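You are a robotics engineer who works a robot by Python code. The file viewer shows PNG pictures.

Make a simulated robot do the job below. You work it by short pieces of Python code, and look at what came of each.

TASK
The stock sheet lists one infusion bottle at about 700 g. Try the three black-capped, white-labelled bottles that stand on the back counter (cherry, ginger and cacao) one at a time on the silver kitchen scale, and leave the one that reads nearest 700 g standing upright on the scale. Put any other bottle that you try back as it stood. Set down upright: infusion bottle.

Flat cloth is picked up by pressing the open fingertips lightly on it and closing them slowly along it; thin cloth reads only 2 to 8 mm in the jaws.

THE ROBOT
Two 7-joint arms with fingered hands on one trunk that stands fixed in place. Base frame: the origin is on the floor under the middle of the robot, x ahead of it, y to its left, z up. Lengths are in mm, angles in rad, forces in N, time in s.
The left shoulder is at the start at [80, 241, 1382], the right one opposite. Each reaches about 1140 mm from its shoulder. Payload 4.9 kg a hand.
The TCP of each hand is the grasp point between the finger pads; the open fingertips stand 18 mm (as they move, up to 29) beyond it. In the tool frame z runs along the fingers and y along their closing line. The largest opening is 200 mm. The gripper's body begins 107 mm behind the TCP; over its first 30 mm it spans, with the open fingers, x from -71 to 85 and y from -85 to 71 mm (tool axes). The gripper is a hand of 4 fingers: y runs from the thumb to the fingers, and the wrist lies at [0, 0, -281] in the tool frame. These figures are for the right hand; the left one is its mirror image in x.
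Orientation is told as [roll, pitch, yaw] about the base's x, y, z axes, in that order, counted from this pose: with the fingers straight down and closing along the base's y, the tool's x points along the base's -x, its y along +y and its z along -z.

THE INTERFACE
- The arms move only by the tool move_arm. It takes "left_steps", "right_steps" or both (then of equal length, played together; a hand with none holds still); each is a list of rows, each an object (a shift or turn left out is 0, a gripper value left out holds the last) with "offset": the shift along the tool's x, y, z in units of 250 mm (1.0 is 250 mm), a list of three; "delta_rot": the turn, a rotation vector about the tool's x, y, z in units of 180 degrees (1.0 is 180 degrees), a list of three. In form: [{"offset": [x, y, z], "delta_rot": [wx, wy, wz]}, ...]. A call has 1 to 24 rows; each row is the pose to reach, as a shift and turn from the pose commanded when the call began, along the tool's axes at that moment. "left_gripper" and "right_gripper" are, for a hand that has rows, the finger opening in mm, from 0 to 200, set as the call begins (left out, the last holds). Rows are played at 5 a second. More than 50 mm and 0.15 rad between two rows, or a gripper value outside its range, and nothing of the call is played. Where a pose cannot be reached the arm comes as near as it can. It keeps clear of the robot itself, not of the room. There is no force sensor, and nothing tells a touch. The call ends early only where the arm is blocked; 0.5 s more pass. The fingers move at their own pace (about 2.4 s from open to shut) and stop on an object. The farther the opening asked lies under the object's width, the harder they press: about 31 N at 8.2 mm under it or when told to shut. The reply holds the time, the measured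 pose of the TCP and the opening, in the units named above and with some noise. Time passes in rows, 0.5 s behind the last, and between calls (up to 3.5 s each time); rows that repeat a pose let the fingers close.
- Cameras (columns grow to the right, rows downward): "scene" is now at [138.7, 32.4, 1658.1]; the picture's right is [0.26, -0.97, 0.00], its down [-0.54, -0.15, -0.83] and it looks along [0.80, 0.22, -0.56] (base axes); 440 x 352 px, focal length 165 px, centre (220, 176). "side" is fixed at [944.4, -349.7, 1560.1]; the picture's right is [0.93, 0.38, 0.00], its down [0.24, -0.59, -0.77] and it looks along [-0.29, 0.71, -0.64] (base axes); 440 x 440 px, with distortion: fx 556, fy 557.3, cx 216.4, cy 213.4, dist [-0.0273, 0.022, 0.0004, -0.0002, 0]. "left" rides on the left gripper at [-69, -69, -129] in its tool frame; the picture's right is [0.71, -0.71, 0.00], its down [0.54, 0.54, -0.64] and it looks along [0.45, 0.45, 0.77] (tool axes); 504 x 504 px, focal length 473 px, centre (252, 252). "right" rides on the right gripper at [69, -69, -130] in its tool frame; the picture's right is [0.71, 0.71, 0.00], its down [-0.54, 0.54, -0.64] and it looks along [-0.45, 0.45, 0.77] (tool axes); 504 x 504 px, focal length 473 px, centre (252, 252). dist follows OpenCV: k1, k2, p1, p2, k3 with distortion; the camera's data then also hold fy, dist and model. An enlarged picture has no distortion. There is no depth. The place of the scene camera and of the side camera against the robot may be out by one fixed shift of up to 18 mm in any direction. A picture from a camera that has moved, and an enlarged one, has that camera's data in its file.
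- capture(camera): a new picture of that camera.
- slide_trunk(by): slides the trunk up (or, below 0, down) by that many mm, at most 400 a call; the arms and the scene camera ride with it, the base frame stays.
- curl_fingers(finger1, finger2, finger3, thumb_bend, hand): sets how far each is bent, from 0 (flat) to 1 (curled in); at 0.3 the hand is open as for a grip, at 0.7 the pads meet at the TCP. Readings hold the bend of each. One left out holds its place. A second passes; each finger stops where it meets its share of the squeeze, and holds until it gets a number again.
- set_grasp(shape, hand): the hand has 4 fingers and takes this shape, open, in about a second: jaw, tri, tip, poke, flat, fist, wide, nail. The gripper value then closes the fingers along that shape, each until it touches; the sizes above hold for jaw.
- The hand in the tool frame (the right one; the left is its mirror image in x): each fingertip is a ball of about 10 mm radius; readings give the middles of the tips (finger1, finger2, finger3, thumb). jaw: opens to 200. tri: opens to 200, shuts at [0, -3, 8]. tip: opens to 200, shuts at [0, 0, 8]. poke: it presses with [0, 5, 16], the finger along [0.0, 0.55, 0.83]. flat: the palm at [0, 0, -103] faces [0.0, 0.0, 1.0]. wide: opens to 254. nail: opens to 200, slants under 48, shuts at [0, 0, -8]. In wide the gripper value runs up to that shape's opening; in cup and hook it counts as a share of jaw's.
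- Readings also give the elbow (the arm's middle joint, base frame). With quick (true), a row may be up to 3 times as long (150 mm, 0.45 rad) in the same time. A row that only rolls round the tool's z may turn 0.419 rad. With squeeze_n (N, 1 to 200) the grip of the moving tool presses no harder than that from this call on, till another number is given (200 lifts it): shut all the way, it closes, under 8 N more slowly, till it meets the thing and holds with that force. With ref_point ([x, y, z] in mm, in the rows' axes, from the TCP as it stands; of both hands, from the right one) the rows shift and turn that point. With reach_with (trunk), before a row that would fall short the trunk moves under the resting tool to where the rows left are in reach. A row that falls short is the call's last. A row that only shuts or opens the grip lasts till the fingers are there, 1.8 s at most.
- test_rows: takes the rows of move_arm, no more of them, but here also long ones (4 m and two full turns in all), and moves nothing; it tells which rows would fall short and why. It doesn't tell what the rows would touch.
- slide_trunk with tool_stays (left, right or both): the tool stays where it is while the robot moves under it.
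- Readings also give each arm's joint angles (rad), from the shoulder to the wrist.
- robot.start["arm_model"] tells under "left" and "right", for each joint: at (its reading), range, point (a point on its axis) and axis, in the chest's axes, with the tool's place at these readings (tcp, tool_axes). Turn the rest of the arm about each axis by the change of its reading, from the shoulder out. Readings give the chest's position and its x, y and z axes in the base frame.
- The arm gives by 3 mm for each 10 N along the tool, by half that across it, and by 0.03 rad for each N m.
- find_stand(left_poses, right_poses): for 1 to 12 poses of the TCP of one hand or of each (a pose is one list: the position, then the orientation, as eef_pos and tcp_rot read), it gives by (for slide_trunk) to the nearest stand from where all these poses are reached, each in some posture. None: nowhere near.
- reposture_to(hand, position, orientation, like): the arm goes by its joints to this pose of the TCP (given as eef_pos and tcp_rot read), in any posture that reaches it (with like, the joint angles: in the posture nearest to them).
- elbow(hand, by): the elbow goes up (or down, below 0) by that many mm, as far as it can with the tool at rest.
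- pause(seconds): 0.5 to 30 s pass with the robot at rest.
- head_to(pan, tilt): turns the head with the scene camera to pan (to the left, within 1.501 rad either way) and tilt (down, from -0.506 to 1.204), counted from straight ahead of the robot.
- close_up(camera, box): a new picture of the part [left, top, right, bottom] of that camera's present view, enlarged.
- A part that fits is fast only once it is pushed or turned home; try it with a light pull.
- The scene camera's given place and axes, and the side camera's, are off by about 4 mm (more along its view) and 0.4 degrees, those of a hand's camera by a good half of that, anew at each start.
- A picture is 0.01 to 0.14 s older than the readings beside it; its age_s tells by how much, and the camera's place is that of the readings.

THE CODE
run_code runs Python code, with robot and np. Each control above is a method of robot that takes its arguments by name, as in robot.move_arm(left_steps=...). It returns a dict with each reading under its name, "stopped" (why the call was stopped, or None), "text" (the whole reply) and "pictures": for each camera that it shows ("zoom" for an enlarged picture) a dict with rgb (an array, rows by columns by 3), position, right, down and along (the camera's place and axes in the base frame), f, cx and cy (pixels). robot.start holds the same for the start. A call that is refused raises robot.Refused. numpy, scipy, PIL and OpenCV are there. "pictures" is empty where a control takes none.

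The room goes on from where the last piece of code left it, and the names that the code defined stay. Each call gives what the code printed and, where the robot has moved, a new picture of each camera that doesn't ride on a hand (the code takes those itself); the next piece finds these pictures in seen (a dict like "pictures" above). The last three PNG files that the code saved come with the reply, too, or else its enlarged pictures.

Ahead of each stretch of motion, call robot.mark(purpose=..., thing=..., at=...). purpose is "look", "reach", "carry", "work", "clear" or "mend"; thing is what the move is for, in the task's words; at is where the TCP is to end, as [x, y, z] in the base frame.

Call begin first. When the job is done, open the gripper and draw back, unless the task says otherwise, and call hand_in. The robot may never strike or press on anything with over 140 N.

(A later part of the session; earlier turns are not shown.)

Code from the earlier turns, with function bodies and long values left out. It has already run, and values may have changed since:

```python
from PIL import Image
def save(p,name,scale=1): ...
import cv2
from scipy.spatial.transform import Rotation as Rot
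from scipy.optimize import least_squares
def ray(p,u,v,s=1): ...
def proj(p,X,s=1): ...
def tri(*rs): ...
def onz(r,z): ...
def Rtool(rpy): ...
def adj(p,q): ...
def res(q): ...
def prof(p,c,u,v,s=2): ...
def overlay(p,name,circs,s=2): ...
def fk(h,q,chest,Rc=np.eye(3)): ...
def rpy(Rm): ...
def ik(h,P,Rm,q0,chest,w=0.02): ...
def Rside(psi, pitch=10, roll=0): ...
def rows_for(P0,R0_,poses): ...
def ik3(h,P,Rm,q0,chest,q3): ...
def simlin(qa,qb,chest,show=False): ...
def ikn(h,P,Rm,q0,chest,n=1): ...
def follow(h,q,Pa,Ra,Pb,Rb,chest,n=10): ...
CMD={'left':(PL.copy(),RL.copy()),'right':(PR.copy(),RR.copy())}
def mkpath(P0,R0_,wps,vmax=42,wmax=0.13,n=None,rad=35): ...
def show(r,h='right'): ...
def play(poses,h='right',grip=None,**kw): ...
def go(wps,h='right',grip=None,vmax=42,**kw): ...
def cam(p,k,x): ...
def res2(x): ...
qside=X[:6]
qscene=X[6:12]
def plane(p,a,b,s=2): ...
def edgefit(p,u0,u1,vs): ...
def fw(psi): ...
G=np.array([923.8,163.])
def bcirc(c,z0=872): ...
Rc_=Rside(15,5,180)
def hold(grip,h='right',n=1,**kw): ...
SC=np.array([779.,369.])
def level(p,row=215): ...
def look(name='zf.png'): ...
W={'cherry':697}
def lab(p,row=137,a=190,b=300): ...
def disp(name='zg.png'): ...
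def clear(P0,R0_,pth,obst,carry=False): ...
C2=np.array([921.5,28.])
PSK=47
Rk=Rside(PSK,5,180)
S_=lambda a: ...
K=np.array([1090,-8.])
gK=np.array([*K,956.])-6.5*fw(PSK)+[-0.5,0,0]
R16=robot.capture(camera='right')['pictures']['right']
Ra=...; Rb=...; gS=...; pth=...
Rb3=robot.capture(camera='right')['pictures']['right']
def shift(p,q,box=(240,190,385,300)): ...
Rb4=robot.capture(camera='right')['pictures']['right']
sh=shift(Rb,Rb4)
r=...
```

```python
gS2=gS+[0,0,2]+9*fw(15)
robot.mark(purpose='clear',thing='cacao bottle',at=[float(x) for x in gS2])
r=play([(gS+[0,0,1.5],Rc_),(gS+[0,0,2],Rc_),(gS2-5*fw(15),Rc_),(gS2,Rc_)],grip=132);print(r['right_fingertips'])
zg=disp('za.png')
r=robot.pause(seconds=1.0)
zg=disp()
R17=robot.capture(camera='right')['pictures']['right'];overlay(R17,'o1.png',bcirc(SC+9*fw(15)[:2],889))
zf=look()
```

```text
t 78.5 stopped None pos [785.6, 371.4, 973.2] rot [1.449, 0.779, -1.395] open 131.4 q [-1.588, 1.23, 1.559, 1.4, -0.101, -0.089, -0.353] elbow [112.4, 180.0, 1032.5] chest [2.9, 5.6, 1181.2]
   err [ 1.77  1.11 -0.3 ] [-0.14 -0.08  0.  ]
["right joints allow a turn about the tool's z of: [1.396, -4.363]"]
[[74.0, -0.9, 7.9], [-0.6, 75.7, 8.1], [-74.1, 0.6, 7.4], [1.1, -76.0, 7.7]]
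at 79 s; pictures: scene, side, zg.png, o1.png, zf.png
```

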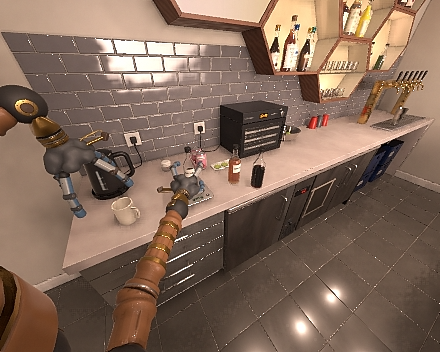

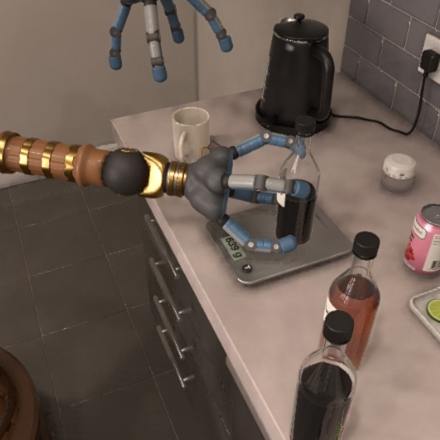

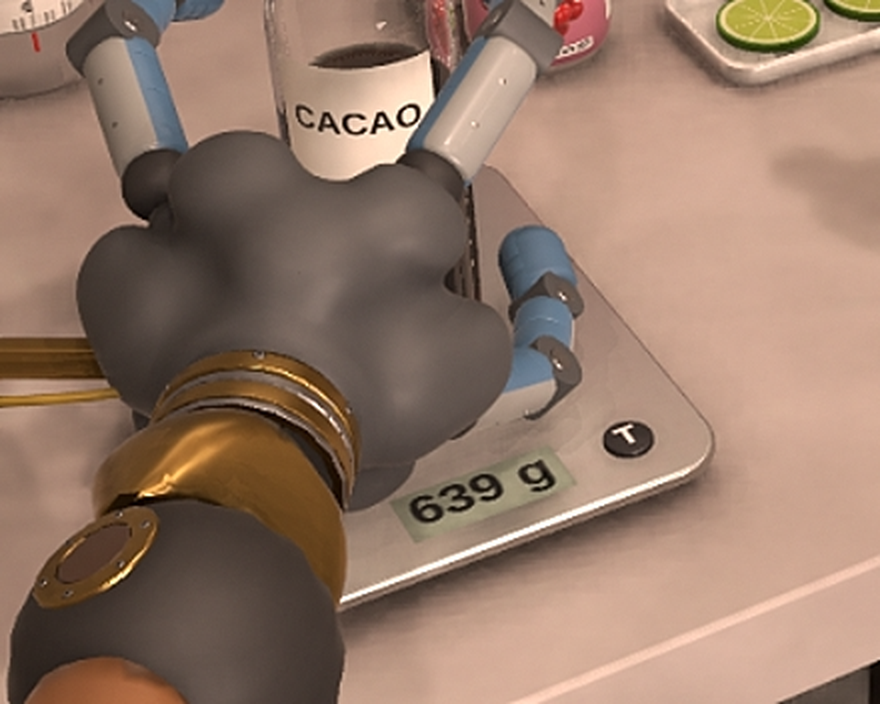

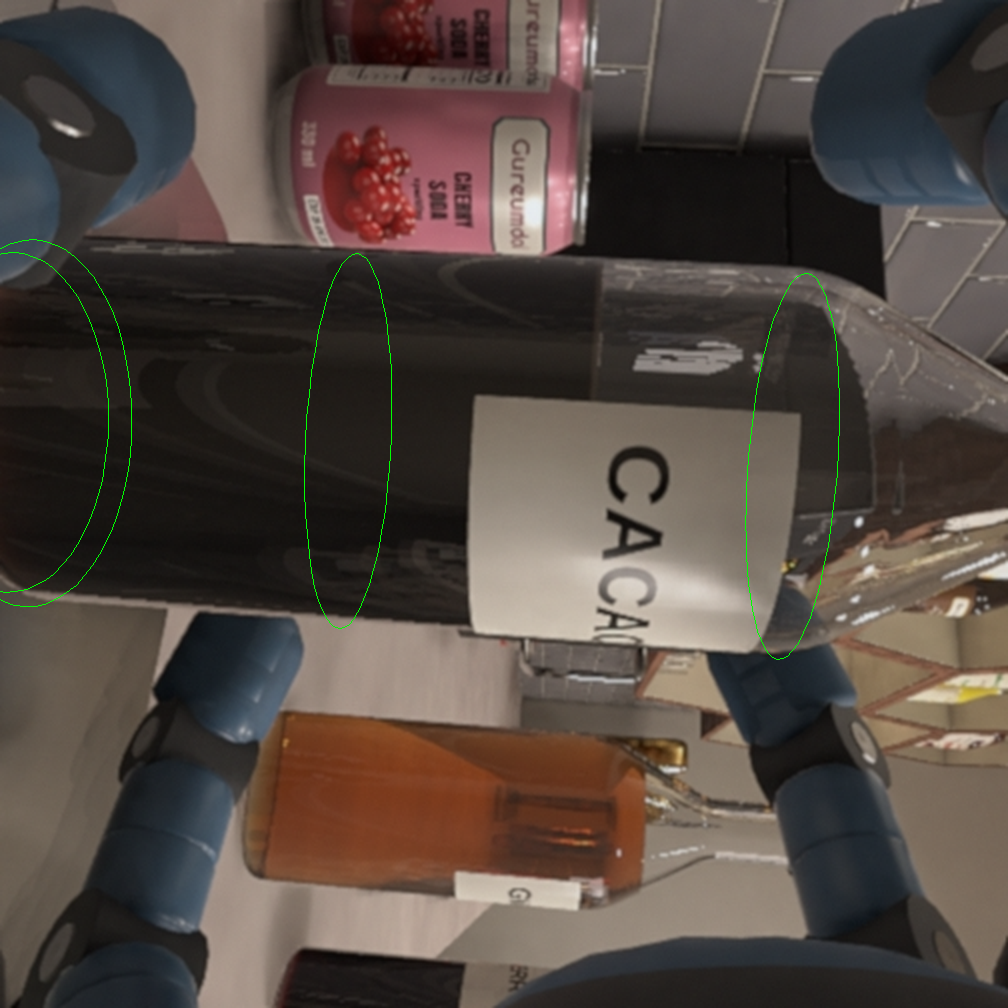

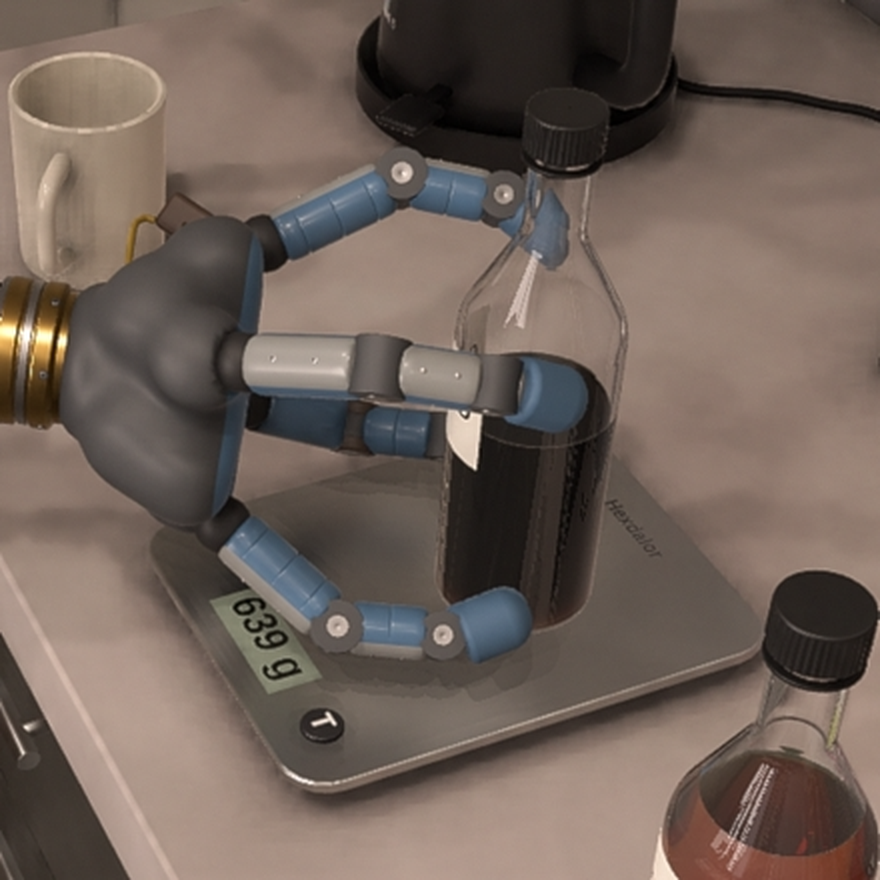

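```python
W['cacao']=639
P0=gS2+2*fw(15)
robot.mark(purpose='reach',thing='cacao bottle',at=[float(x) for x in P0])
r=play([(P0,Rc_)]*3,grip=60);print(r['right_fingertips']);zS=r['right_eef_pos'][2]
Ra2=robot.capture(camera='right')['pictures']['right']
Image.fromarray(np.hstack([Rb['rgb'],Ra2['rgb']])).save('o1.png')
bK=np.array([1085,-10.5,954.5])
wpA=[(P0+[0,-2,22],Rc_),([780,320,1006],Rc_),([787,170,1006],S_(16)),([799,55,1004],S_(21)),([842,-55,1002],S_(33)),([930,-112,1000],S_(44)),(bK-115*fw(PSK)+[0,0,42],Rk),(bK-45*fw(PSK)+[0,0,34],Rk),(bK-8*fw(PSK)+[0,0,20],Rk)]
pth=mkpath(*CMD['right'],wpA,vmax=39);print(len(pth),clear(*CMD['right'],pth+[(bK,Rk)],[C2,G],True))
print(robot.test_rows(right_steps=rows_for(*CMD['right'],pth[:24]))['text'])
```

```text
t 80.5 stopped None pos [785.6, 371.7, 972.7] rot [1.445, 0.779, -1.396] open 89.6 q [-1.583, 1.234, 1.56, 1.395, -0.101, -0.089, -0.354] elbow [115.8, 186.3, 1033.2] chest [2.8, 5.6, 1181.2]
   err [-0.16  0.89 -0.8 ] [-0.17  0.08  0.1 ]
["right joints allow a turn about the tool's z of: [1.396, -4.363]"]
[[51.4, -1.0, 9.8], [-0.8, 58.5, 7.8], [-58.8, 0.9, 8.9], [-0.2, -55.7, 8.4]]
23 [148, 141, 119, 96, 79, 71, 69, 67, 60, 52, 48, 42, 41, 44, 50, 52, 47, 44, 42, 35, 32, 29, 25, 19]
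every row is in reach
right fingertips at the last pose, as now bent (base frame): [[1060.0, 18.0, 1010.0], [1118.0, -37.0, 1015.0], [1114.0, -41.0, 933.0], [1055.0, 14.0, 935.0]]
at 80 s; pictures: scene, side, o1.png
```

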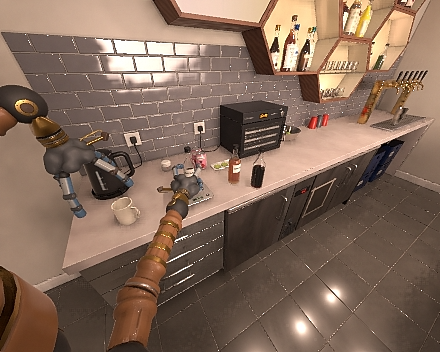

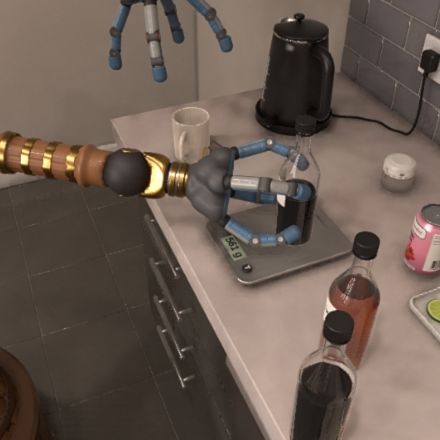

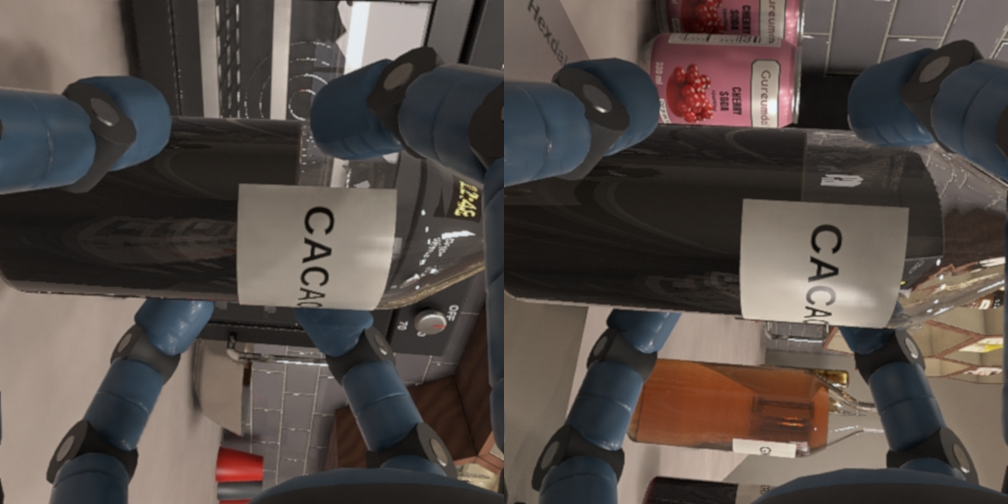

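```python
c=robot.capture(camera='right');Ra3=c['pictures']['right'];print(c['text'][:900])
Image.fromarray(np.hstack([Ra2['rgb'],Ra3['rgb']])).save('o1.png')
```

```text
taken
at 80 s; pictures: o1.png
```

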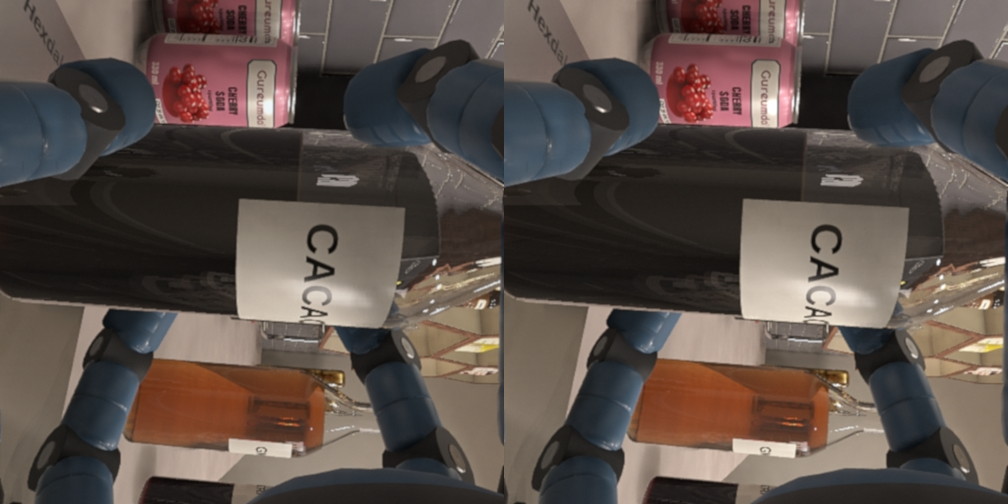

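```python
r=robot.pause(seconds=1.0);print(r['right_opening'],r['right_fingertips'],r['right_eef_pos']);zS=r['right_eef_pos'][2]
Ra3=robot.capture(camera='right')['pictures']['right']
Image.fromarray(np.hstack([Rb['rgb'],Ra3['rgb']])).save('o1.png')
if abs(r['right_fingertips'][1][0])>4:
    robot.mark(purpose='carry',thing='cacao bottle',at=[float(x) for x in bK])
    r=go(wpA[:2],vmax=28);print(r['right_fingertips'])
    Rb5=robot.capture(camera='right')['pictures']['right'];print(shift(Ra3,Rb5))
    Image.fromarray(np.hstack([Rb['rgb'],Ra3['rgb'],Rb5['rgb']])).save('o1.png')
```

```text
84.9 [[42.6, -6.6, 5.2], [-6.4, 46.9, 5.4], [-51.4, 7.4, 6.3], [-0.2, -49.8, 6.8]] [785.7, 372.3, 971.8]
t 83.2 stopped None pos [780.0, 319.9, 1005.9] rot [1.449, 0.779, -1.395] open 85.0 q [-1.628, 1.26, 1.571, 1.588, -0.07, -0.237, -0.414] elbow [96.6, 187.3, 1047.7] chest [2.7, 5.3, 1180.9]
   err [ 0.  -0.1 -0.1] [-0.14 -0.08  0.  ]
["right joints allow a turn about the tool's z of: [0.349, -4.363]"]
[[43.8, -5.8, 5.4], [-6.1, 46.8, 6.3], [-52.3, 6.0, 6.8], [-0.2, -49.8, 6.8]]
(-0.7, 1.3, 1.0)
at 83 s; pictures: scene, side, o1.png
```

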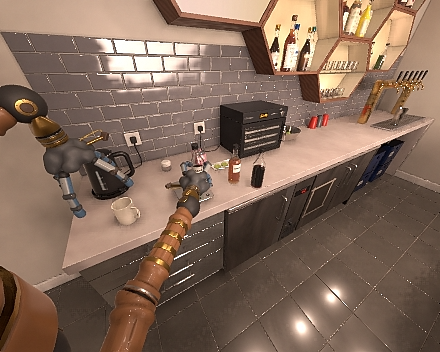

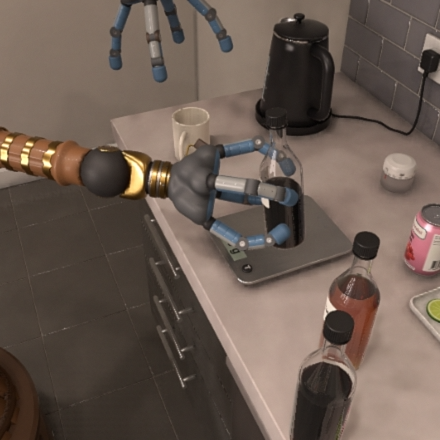

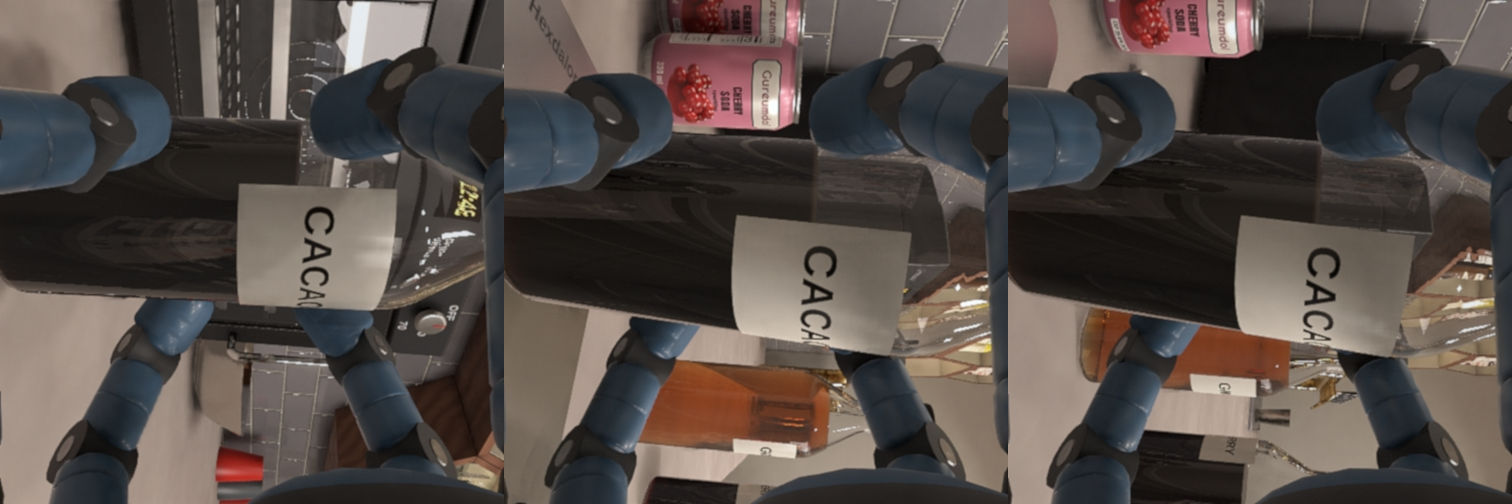

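```python
zf=robot.close_up(camera='side',box=[200,95,365,260])['pictures']['zoom'];save(zf,'zf.png',2)
zg=robot.close_up(camera='scene',box=[155,132,235,196])['pictures']['zoom'];save(zg,'zg.png',2)
save(Rb5,'o1.png',2)
Pm=np.array(r['right_eef_pos']);Rm=Rtool(r['right_tcp_rot'])
```

```text
at 83 s; pictures: zf.png, zg.png, o1.png
```

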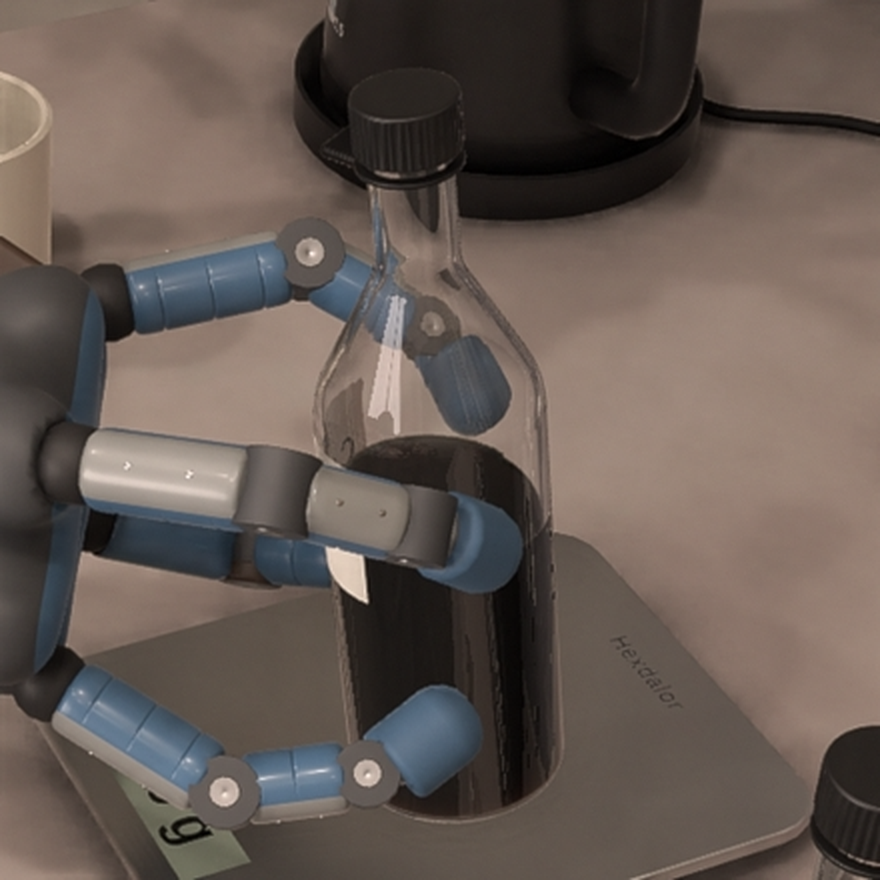

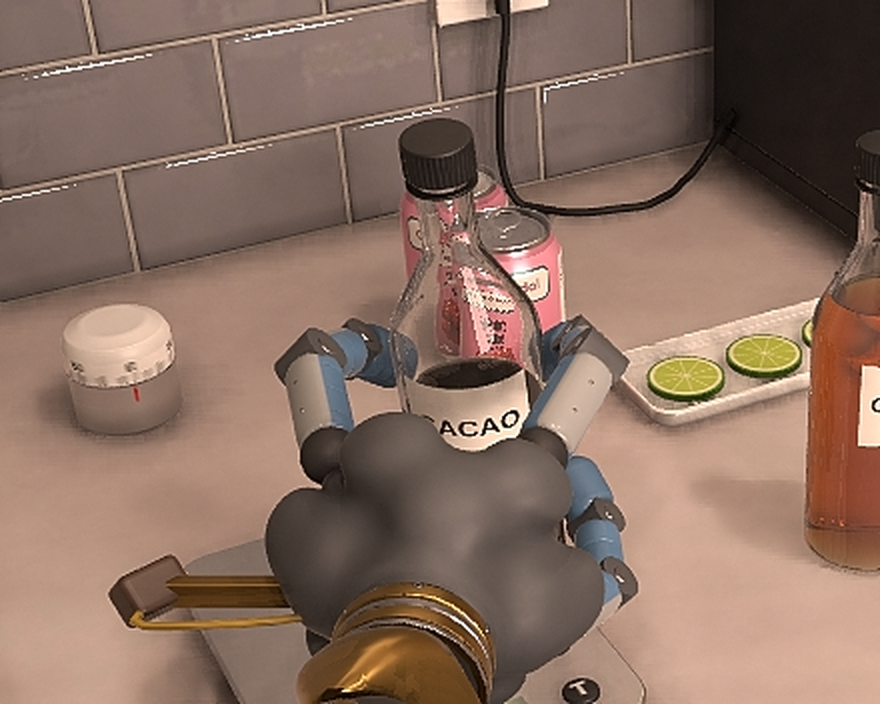

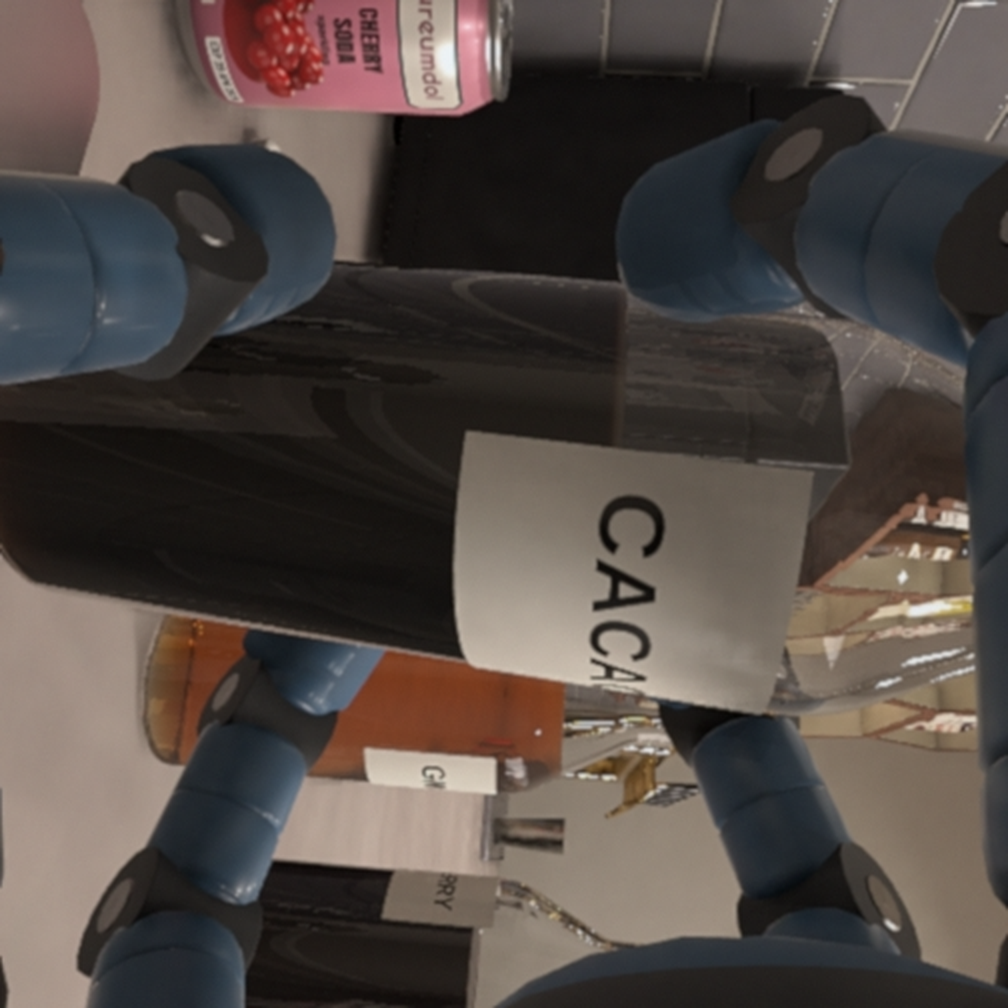

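```python
def fitb(sil,caps,x0):
    def f(x):
        B=x[:3];a=np.array([x[3],x[4],1]);a/=np.linalg.norm(a);out=[]
        for p,u,v in sil:
            o,d=ray(p,u,v,2);n=np.cross(d,a);n/=np.linalg.norm(n);out.append(abs((o-B)@n)-32.7)
        for p,u,v in caps:
            o,d=ray(p,u,v,2);out+=list(np.cross(B+229.5*a-o,d))
        return np.array(out)
    s=least_squares(f,x0,x_scale=[1,1,1,.01,.01]);a=np.array([s.x[3],s.x[4],1]);return s.x[:3],a/np.linalg.norm(a),s.fun
pz=adj(zf,qside);ps=adj(zg,qscene)
B,a,fun=fitb([(pz,314,420),(pz,345,700),(pz,548,420),(pz,563,750),(Rb5,340,262),(Rb5,620,282),(Rb5,100,596),(Rb5,400,650),(Rb5,740,709),(ps,394,360),(ps,543,350)],[(pz,405,94),(ps,436,137)],np.array([790,320,922,0,0.]))
print(B,a,fun);f_=fw(15);l_=fw(105)
print('tilt fwd,left deg',np.degrees(a@f_),np.degrees(a@l_),'base rel',(B-Pm)@f_,(B-Pm)@l_,B[2]-Pm[2])
Bt=Rm.T@(B-Pm);at=Rm.T@a
for hgt in(50,115):print(hgt,Bt+hgt*at)
```

```text
[793.94 317.78 927.73] [-0.14 -0.01  0.99] [-0.28 -0.47  0.36 -0.27  0.28  0.67 -0.31  0.77  1.49 -0.48 -0.42  0.5  -0.05 -0.32 -0.12  0.41  0.13]
tilt fwd,left deg -7.780433666422329 1.5824838821703002 base rel 12.91418502530706 -5.655546156519815 -78.16762557124753
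50 [-22.78 -16.85   8.58]
115 [23.17 26.82 -5.78]
at 83 s; pictures: none, as the robot has not moved
```

```python
def upr(psi):
    Rh=S_(psi);aa=Rh@at;ax=np.cross(aa,[0,0,1]);return Rot.from_rotvec(ax/np.linalg.norm(ax)*np.arcsin(np.linalg.norm(ax))).as_matrix()@Rh
Ru=upr(PSK);bK=np.array([1089.5,-8,872])-Ru@Bt+[0,0,-1.2];print(bK,Ru@at)
wp=[([787,170,1004],upr(16)),([799,55,1002],upr(21)),([842,-55,1000],upr(33)),([930,-112,997],upr(44)),(bK-115*fw(PSK)+[0,0,42],Ru),(bK-45*fw(PSK)+[0,0,32],Ru),(bK-4*fw(PSK)+[0,0,17],Ru)]
pth=mkpath(*CMD['right'],wp,vmax=36);cl=clear(*CMD['right'],pth+[(bK,Ru)],[C2,G],True);print(len(pth),cl)
t=robot.test_rows(right_steps=rows_for(*CMD['right'],pth+[(bK,Ru)]))['text'];print(t)
if 'every row' in t and min(cl)>=15:
    robot.mark(purpose='carry',thing='cacao bottle',at=[float(x) for x in bK])
    r=play(pth);print(r['right_fingertips'])
    Rb6=robot.capture(camera='right')['pictures']['right'];print(shift(Rb5,Rb6,(240,225,385,320)))
    Image.fromarray(np.hstack([Rb5['rgb'],Rb6['rgb']])).save('o1.png')
    zg=robot.close_up(camera='scene',box=[220,130,300,194])['pictures']['zoom'];overlay(adj(zg,qscene),'zg.png',bcirc(np.array([1089.5,-8])-4*fw(PSK)[:2],872+16))
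```

```text
[1085.48   -7.22  950.12] [ 0. -0.  1.]
22 [109, 96, 80, 72, 71, 67, 64, 53, 51, 43, 41, 42, 47, 53, 51, 44, 43, 38, 33, 31, 24, 19, 17]
every row is in reach
right fingertips at the last pose, as now bent (base frame): [[1067.0, 25.0, 976.0], [1121.0, -24.0, 976.0], [1115.0, -35.0, 917.0], [1058.0, 17.0, 915.0]]
t 88.1 stopped None pos [1083.4, -12.4, 967.6] rot [1.251, 0.785, -0.977] open 85.4 q [-0.403, 1.283, 1.335, 0.787, 0.147, -1.182, -0.717] elbow [492.9, -108.9, 1068.1] chest [6.3, 2.6, 1183.5]
   err [ 0.65 -2.26  0.48] [-0.06  0.06 -0.03]
["right joints allow a turn about the tool's z of: [4.189, -2.443]"]
[[43.8, -5.8, 5.4], [-4.5, 47.6, 5.8], [-50.6, 7.4, 7.3], [-0.2, -49.8, 6.8]]
(-2.6, -1.6, 0.79)
at 88 s; pictures: scene, side, o1.png, zg.png
```

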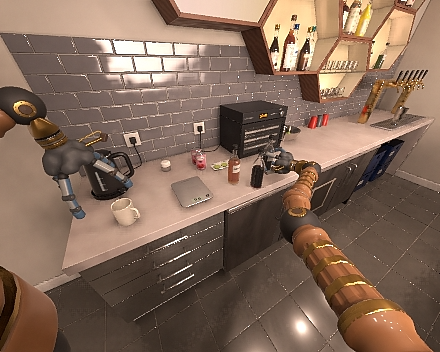

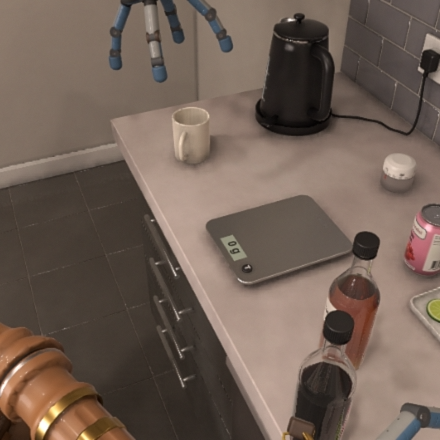

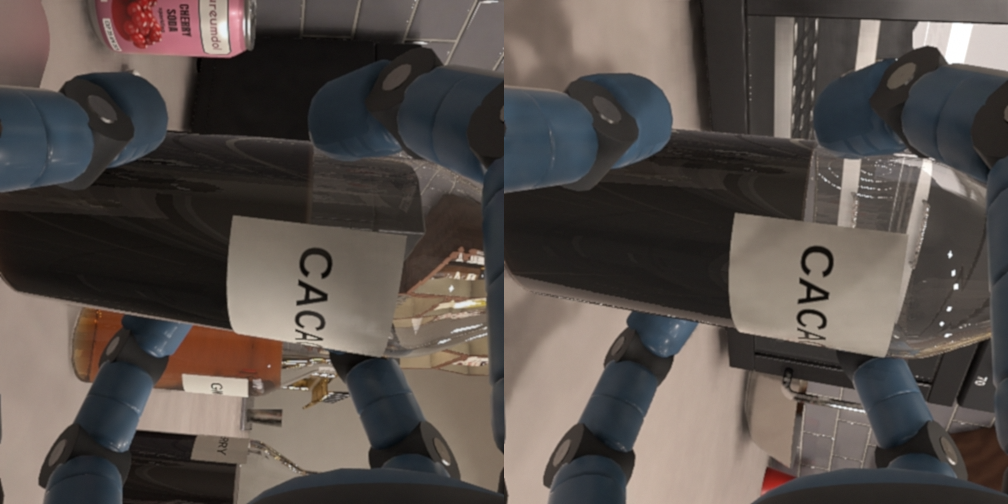

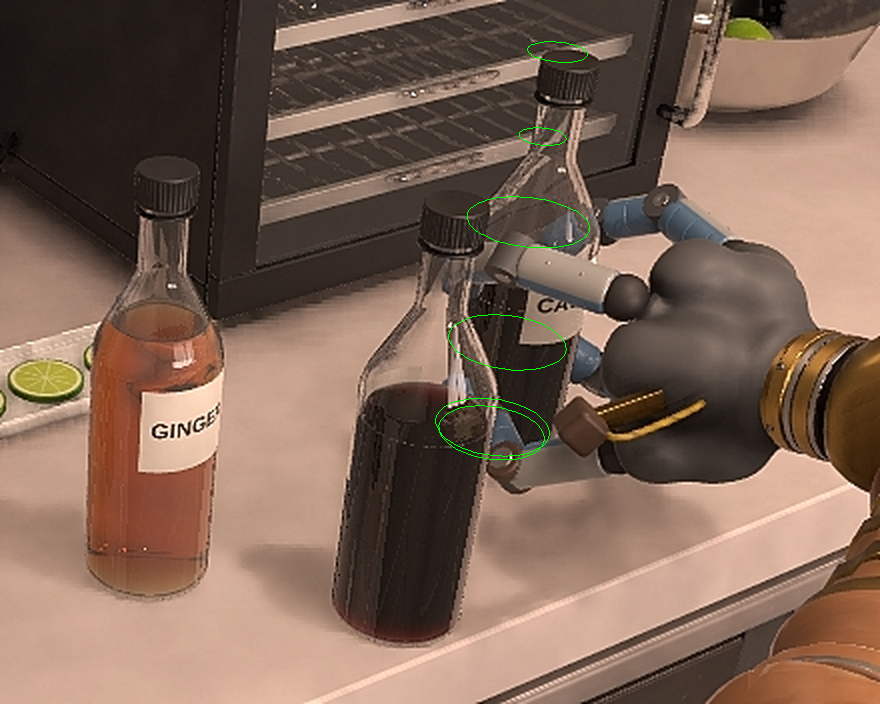

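```python
bK=bK+[0,0.5,0.4]
robot.mark(purpose='carry',thing='cacao bottle',at=[float(x) for x in bK])
r=play([(bK-2*fw(PSK)+[0,0,10],Ru),(bK+[0,0,3.5],Ru),(bK,Ru)]);print(r['right_fingertips'])
Rb7=robot.capture(camera='right')['pictures']['right'];print(shift(Rb6,Rb7,(240,225,385,320)))
robot.mark(purpose='clear',thing='cacao bottle',at=[float(x) for x in bK-100*fw(PSK)+[0,0,25]])
P1=bK+[0,0,5]
r=play([(bK,Ru),(bK+[0,0,2],Ru),(P1,Ru)],grip=140);print(r['right_fingertips'])
Rb8=robot.capture(camera='right')['pictures']['right'];overlay(Rb8,'o1.png',bcirc(np.array([1089.5,-8])))
zg=robot.close_up(camera='scene',box=[220,130,300,194])['pictures']['zoom'];overlay(adj(zg,qscene),'zg.png',bcirc(np.array([1089.5,-8])))
PSC=28;Rc2=Rside(PSC,3,180);gC=np.array([*C2,957.5])-6.5*fw(PSC)
wp=[(bK-42*fw(PSK)+[0,0,15],Ru),(bK-105*fw(PSK)+[0,0,26],Rside(PSK,10,180)),([935,-112,978],Rside(42,7,180)),([860,-68,976],Rside(33,4,180)),(gC-88*fw(PSC)+[3,-6,14],Rc2),(gC-68*fw(PSC)+[0,0,9],Rc2)]
pth=mkpath(*CMD['right'],wp,vmax=36);print(len(pth),clear(*CMD['right'],pth+[(gC,Rc2)],[C2,G]),clear(*CMD['right'],pth,[np.array([1089.5,-9])]))
print(robot.test_rows(right_steps=rows_for(*CMD['right'],pth+[(gC,Rc2)]))['text'])
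```

```text
t 89.2 stopped None pos [1085.1, -7.0, 951.9] rot [1.253, 0.785, -0.974] open 85.2 q [-0.386, 1.272, 1.337, 0.733, 0.164, -1.145, -0.74] elbow [496.5, -118.1, 1064.9] chest [5.6, 3.4, 1184.7]
   err [-0.38 -0.28  1.38] [-0.02 -0.01  0.06]
["right joints allow a turn about the tool's z of: [4.189, -2.443]"]
[[44.9, -6.3, 5.4], [-3.1, 47.1, 6.5], [-49.7, 7.6, 6.1], [-0.2, -49.8, 6.8]]
(2.3, -1.3, 0.99)
t 91.3 stopped None pos [1085.7, -6.5, 955.0] rot [1.25, 0.783, -0.978] open 139.0 q [-0.386, 1.276, 1.333, 0.735, 0.159, -1.145, -0.733] elbow [493.9, -118.3, 1063.1] chest [5.6, 3.2, 1184.6]
   err [ 0.22  0.22 -0.52] [-0.18  0.03 -0.05]
["right joints allow a turn about the tool's z of: [4.189, -2.443]"]
[[78.7, 0.1, 8.1], [-0.4, 79.8, 8.2], [-80.3, 0.4, 8.5], [-0.2, -80.5, 7.8]]
13 [16, 23, 30, 34, 38, 41, 45, 48, 48, 50, 52, 46, 41, 11] [6, 6, 11, 30, 58, 85, 114, 139, 156, 169, 177, 165, 160]
every row is in reach
right fingertips at the last pose, as now bent (base frame): [[899.0, 80.0, 1013.0], [952.0, -20.0, 1014.0], [946.0, -22.0, 901.0], [893.0, 77.0, 901.0]]
at 91 s; pictures: scene, side, o1.png, zg.png
```

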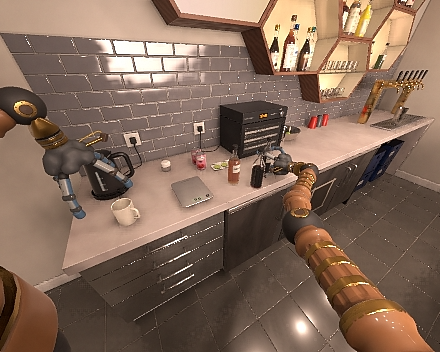

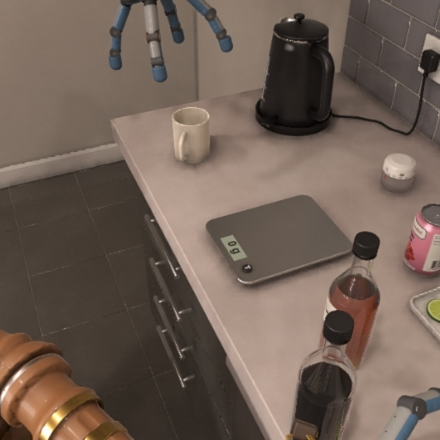

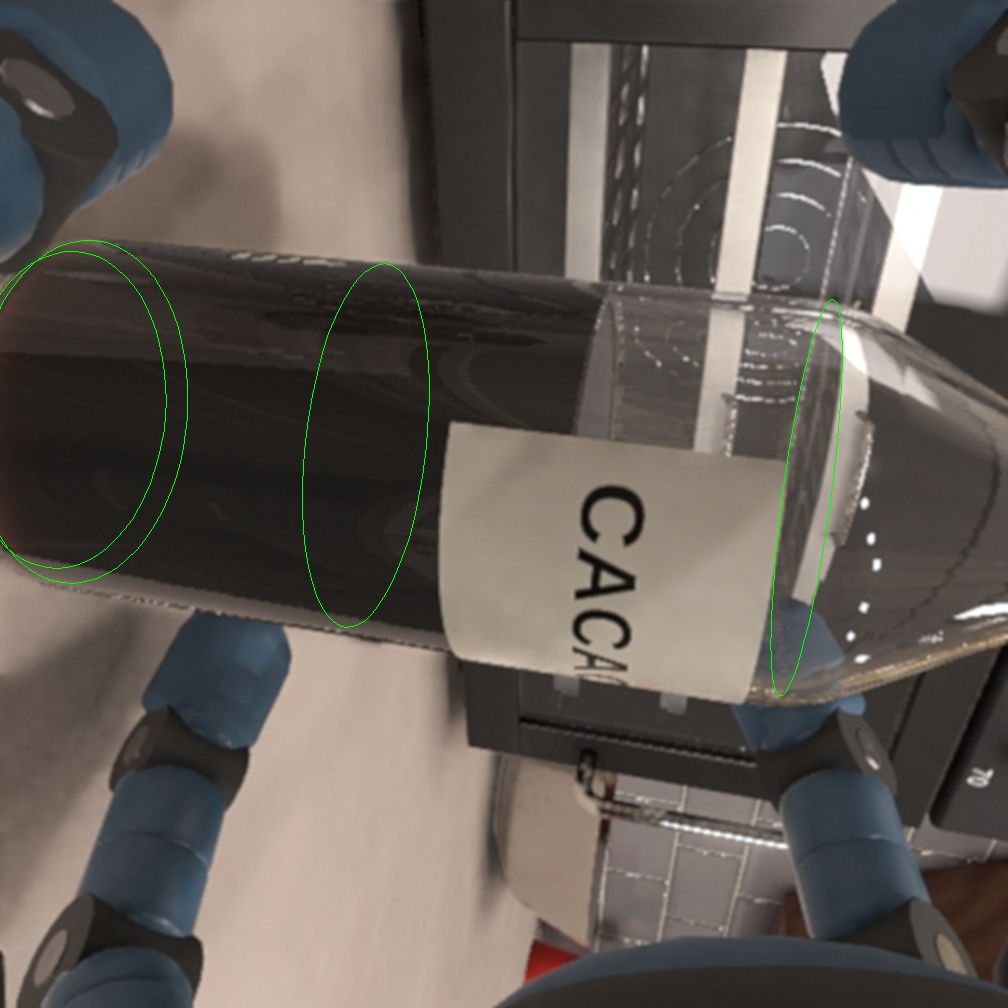

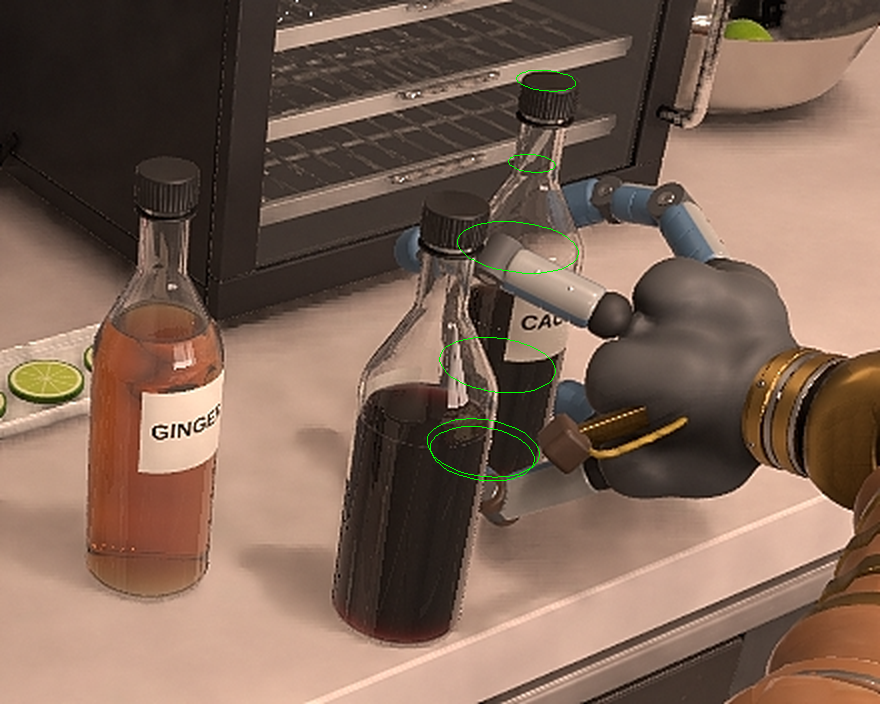

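```python
rt=fw(PSK-90)
wp[0]=(wp[0][0]+4*rt,wp[0][1]);wp[1]=(wp[1][0]+4*rt,wp[1][1])
pth=mkpath(*CMD['right'],wp,vmax=36)
robot.mark(purpose='reach',thing='cherry bottle',at=[float(x) for x in gC])
r=play(pth)
R18=robot.capture(camera='right')['pictures']['right'];overlay(R18,'o1.png',bcirc(C2))
zg=robot.close_up(camera='scene',box=[220,130,300,194])['pictures']['zoom'];overlay(adj(zg,qscene),'zg.png',bcirc(C2))
zf=robot.close_up(camera='side',box=[240,240,440,440])['pictures']['zoom'];overlay(adj(zf,qside),'zf.png',bcirc(C2))
```

```text
t 94.4 stopped None pos [857.3, -7.9, 963.9] rot [1.493, 0.784, -1.137] open 139.1 q [-1.157, 1.152, 1.707, 1.89, 0.382, -1.251, -0.756] elbow [283.9, 114.0, 996.5] chest [4.5, 3.8, 1181.0]
   err [ 1.58 -0.92 -2.6 ] [-0.07  0.14  0.  ]
["right joints allow a turn about the tool's z of: [4.712, -3.142]"]
at 94 s; pictures: scene, side, o1.png, zg.png, zf.png
```

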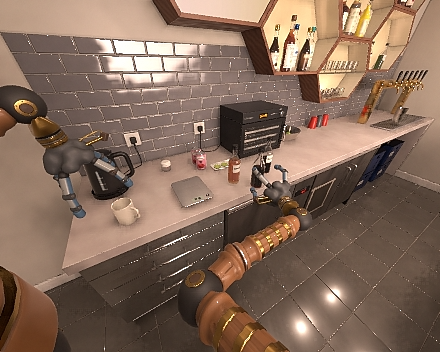

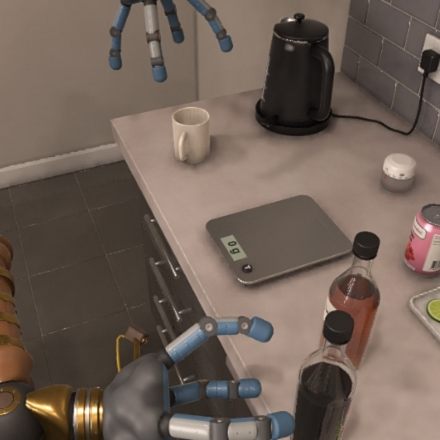

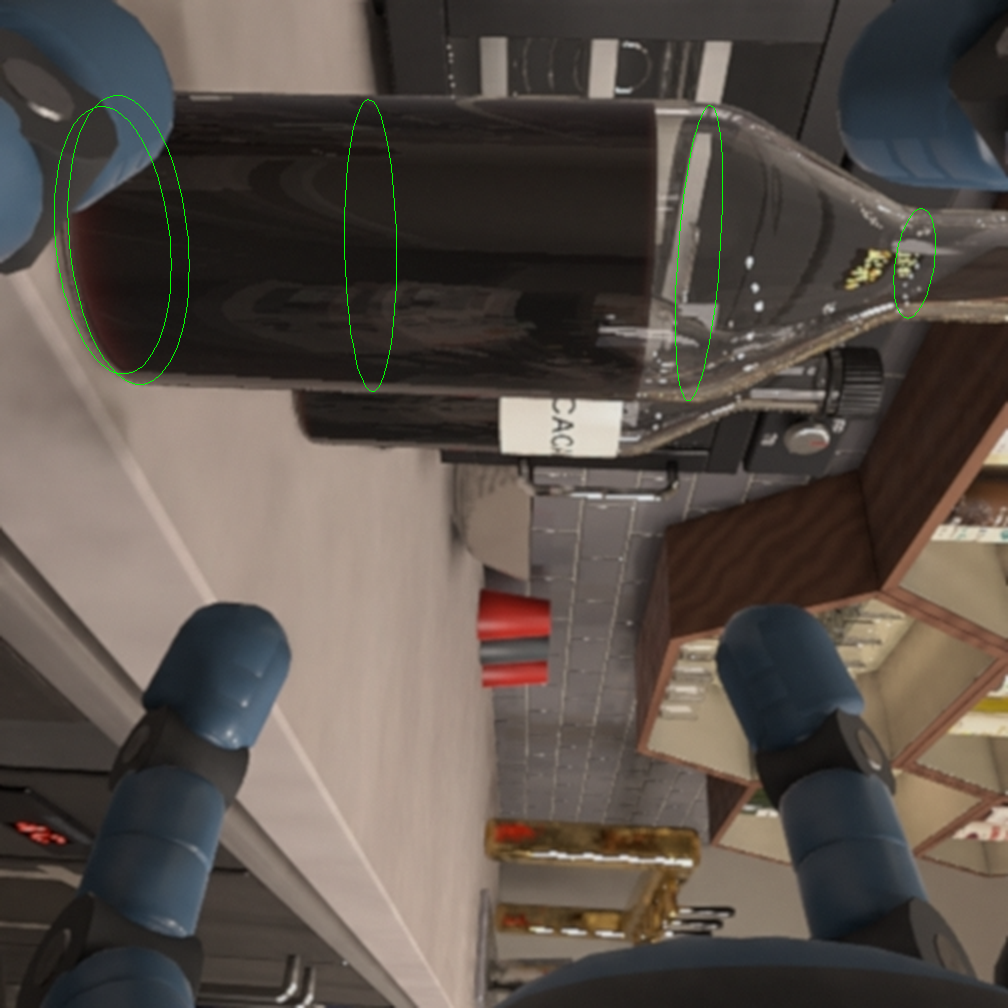

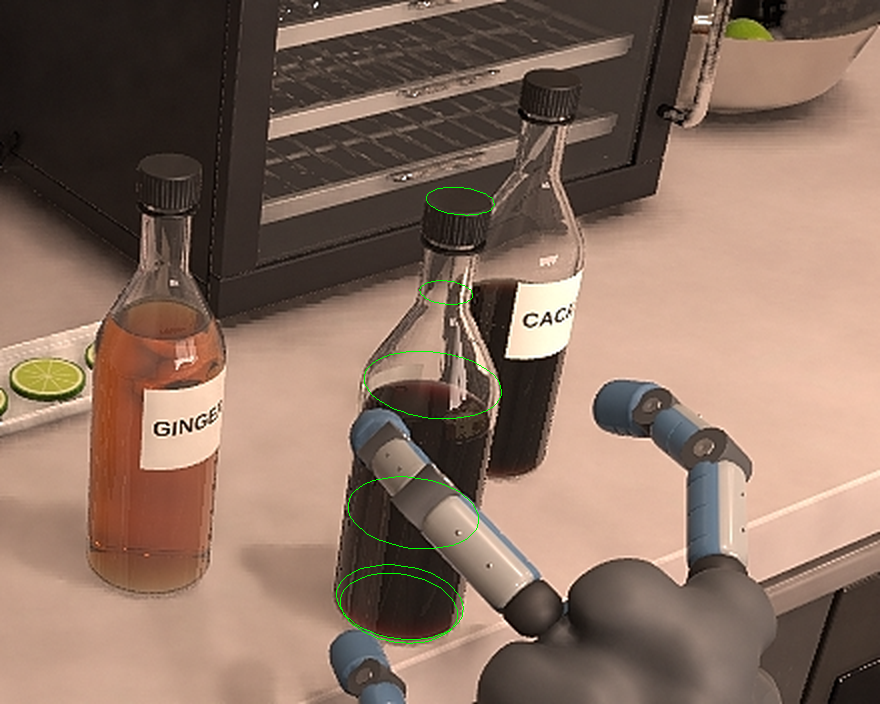

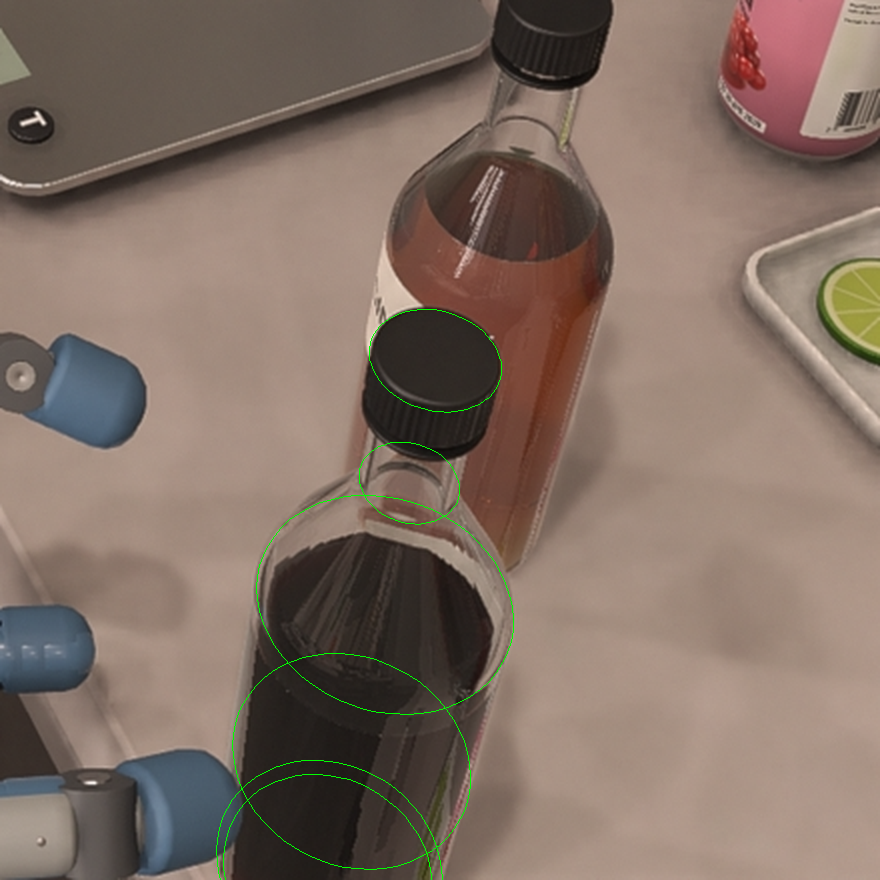

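```python
gC=gC+[-0.7,0.7,0]
robot.mark(purpose='reach',thing='cherry bottle',at=[float(x) for x in gC])
r=go([(gC-28*fw(PSC)+[0,0,3],Rc2),(gC,Rc2)],vmax=28)
R19=robot.capture(camera='right')['pictures']['right']
r=hold(60,n=3);zC0=r['right_eef_pos'][2]
Ra=robot.capture(camera='right')['pictures']['right']
Rs2=Rside(15,3,180);gS=np.array([*SC,zC0+17-2.0])-5*fw(15)
wp=[(gC+[-1,0,24],Rc2),([850,80,1004],Rside(22,3,180)),([806,165,1008],Rside(17,3,180)),([778,325,1008],Rs2),(gS+[0,0,19],Rs2)]
pth=mkpath(*CMD['right'],wp,vmax=34);cl=clear(*CMD['right'],pth,[G,np.array([1089.5,-8])],True);print(len(pth),cl)
t=robot.test_rows(right_steps=rows_for(*CMD['right'],pth))['text'];print(t)
Image.fromarray(np.hstack([R19['rgb'],Ra['rgb']])).save('o1.png')
if 'every row' in t and min(cl)>=15 and 80<r['right_opening']<90:
    robot.mark(purpose='carry',thing='cherry bottle',at=[float(x) for x in gS])
    r=play(pth);print(r['right_fingertips'])
    Rb=robot.capture(camera='right')['pictures']['right']
    Image.fromarray(np.hstack([R19['rgb'],Ra['rgb'],Rb['rgb']])).save('o1.png')
    zf=look();Pm=np.array(r['right_eef_pos']);overlay(adj(zf,qside),'zf.png',bcirc(SC,Pm[2]-(zC0-872)))
```

```text
t 96.1 stopped None pos [914.0, 25.3, 957.7] rot [1.489, 0.785, -1.139] open 139.1 q [-1.084, 1.178, 1.663, 1.689, 0.361, -1.121, -0.801] elbow [307.9, 103.5, 1007.8] chest [4.8, 3.8, 1180.9]
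   err [-1.06 -0.35  0.2 ] [-0.08  0.31  0.05]
["right joints allow a turn about the tool's z of: [4.712, -6.283]"]
t 98.3 stopped None pos [914.4, 26.8, 954.8] rot [1.489, 0.785, -1.139] open 87.1 q [-1.084, 1.176, 1.663, 1.689, 0.363, -1.122, -0.801] elbow [309.9, 102.5, 1007.7] chest [3.9, 4.3, 1182.1]
   err [-0.66  1.15 -2.7 ] [-0.08  0.31  0.05]
["right joints allow a turn about the tool's z of: [4.712, -6.283]"]
[[46.7, -7.0, 4.8], [-5.7, 46.6, 5.8], [-51.1, 6.5, 6.1], [-0.3, -50.4, 7.4]] [0.56, 0.56, 0.54, 0.52]
16 [43, 43, 38, 37, 40, 39, 39, 43, 51, 59, 66, 80, 100, 123, 140, 150]
every row is in reach
right fingertips at the last pose, as now bent (base frame): [[770.0, 406.0, 1016.0], [791.0, 334.0, 1018.0], [789.0, 329.0, 958.0], [769.0, 404.0, 953.0]]
t 102.0 stopped None pos [774.6, 366.7, 989.5] rot [1.491, 0.782, -1.36] open 87.2 q [-1.62, 1.248, 1.581, 1.454, 0.276, -0.11, -0.744] elbow [99.6, 184.1, 1042.2] chest [2.6, 5.2, 1180.8]
   err [ 0.43 -1.01  0.7 ] [-0.16  0.21  0.31]
["right joints allow a turn about the tool's z of: [0.873, -4.363]"]
[[46.8, -6.1, 4.9], [-5.7, 46.6, 5.8], [-49.9, 6.1, 6.2], [-0.3, -50.4, 7.4]]
at 102 s; pictures: scene, side, o1.png, zf.png
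```

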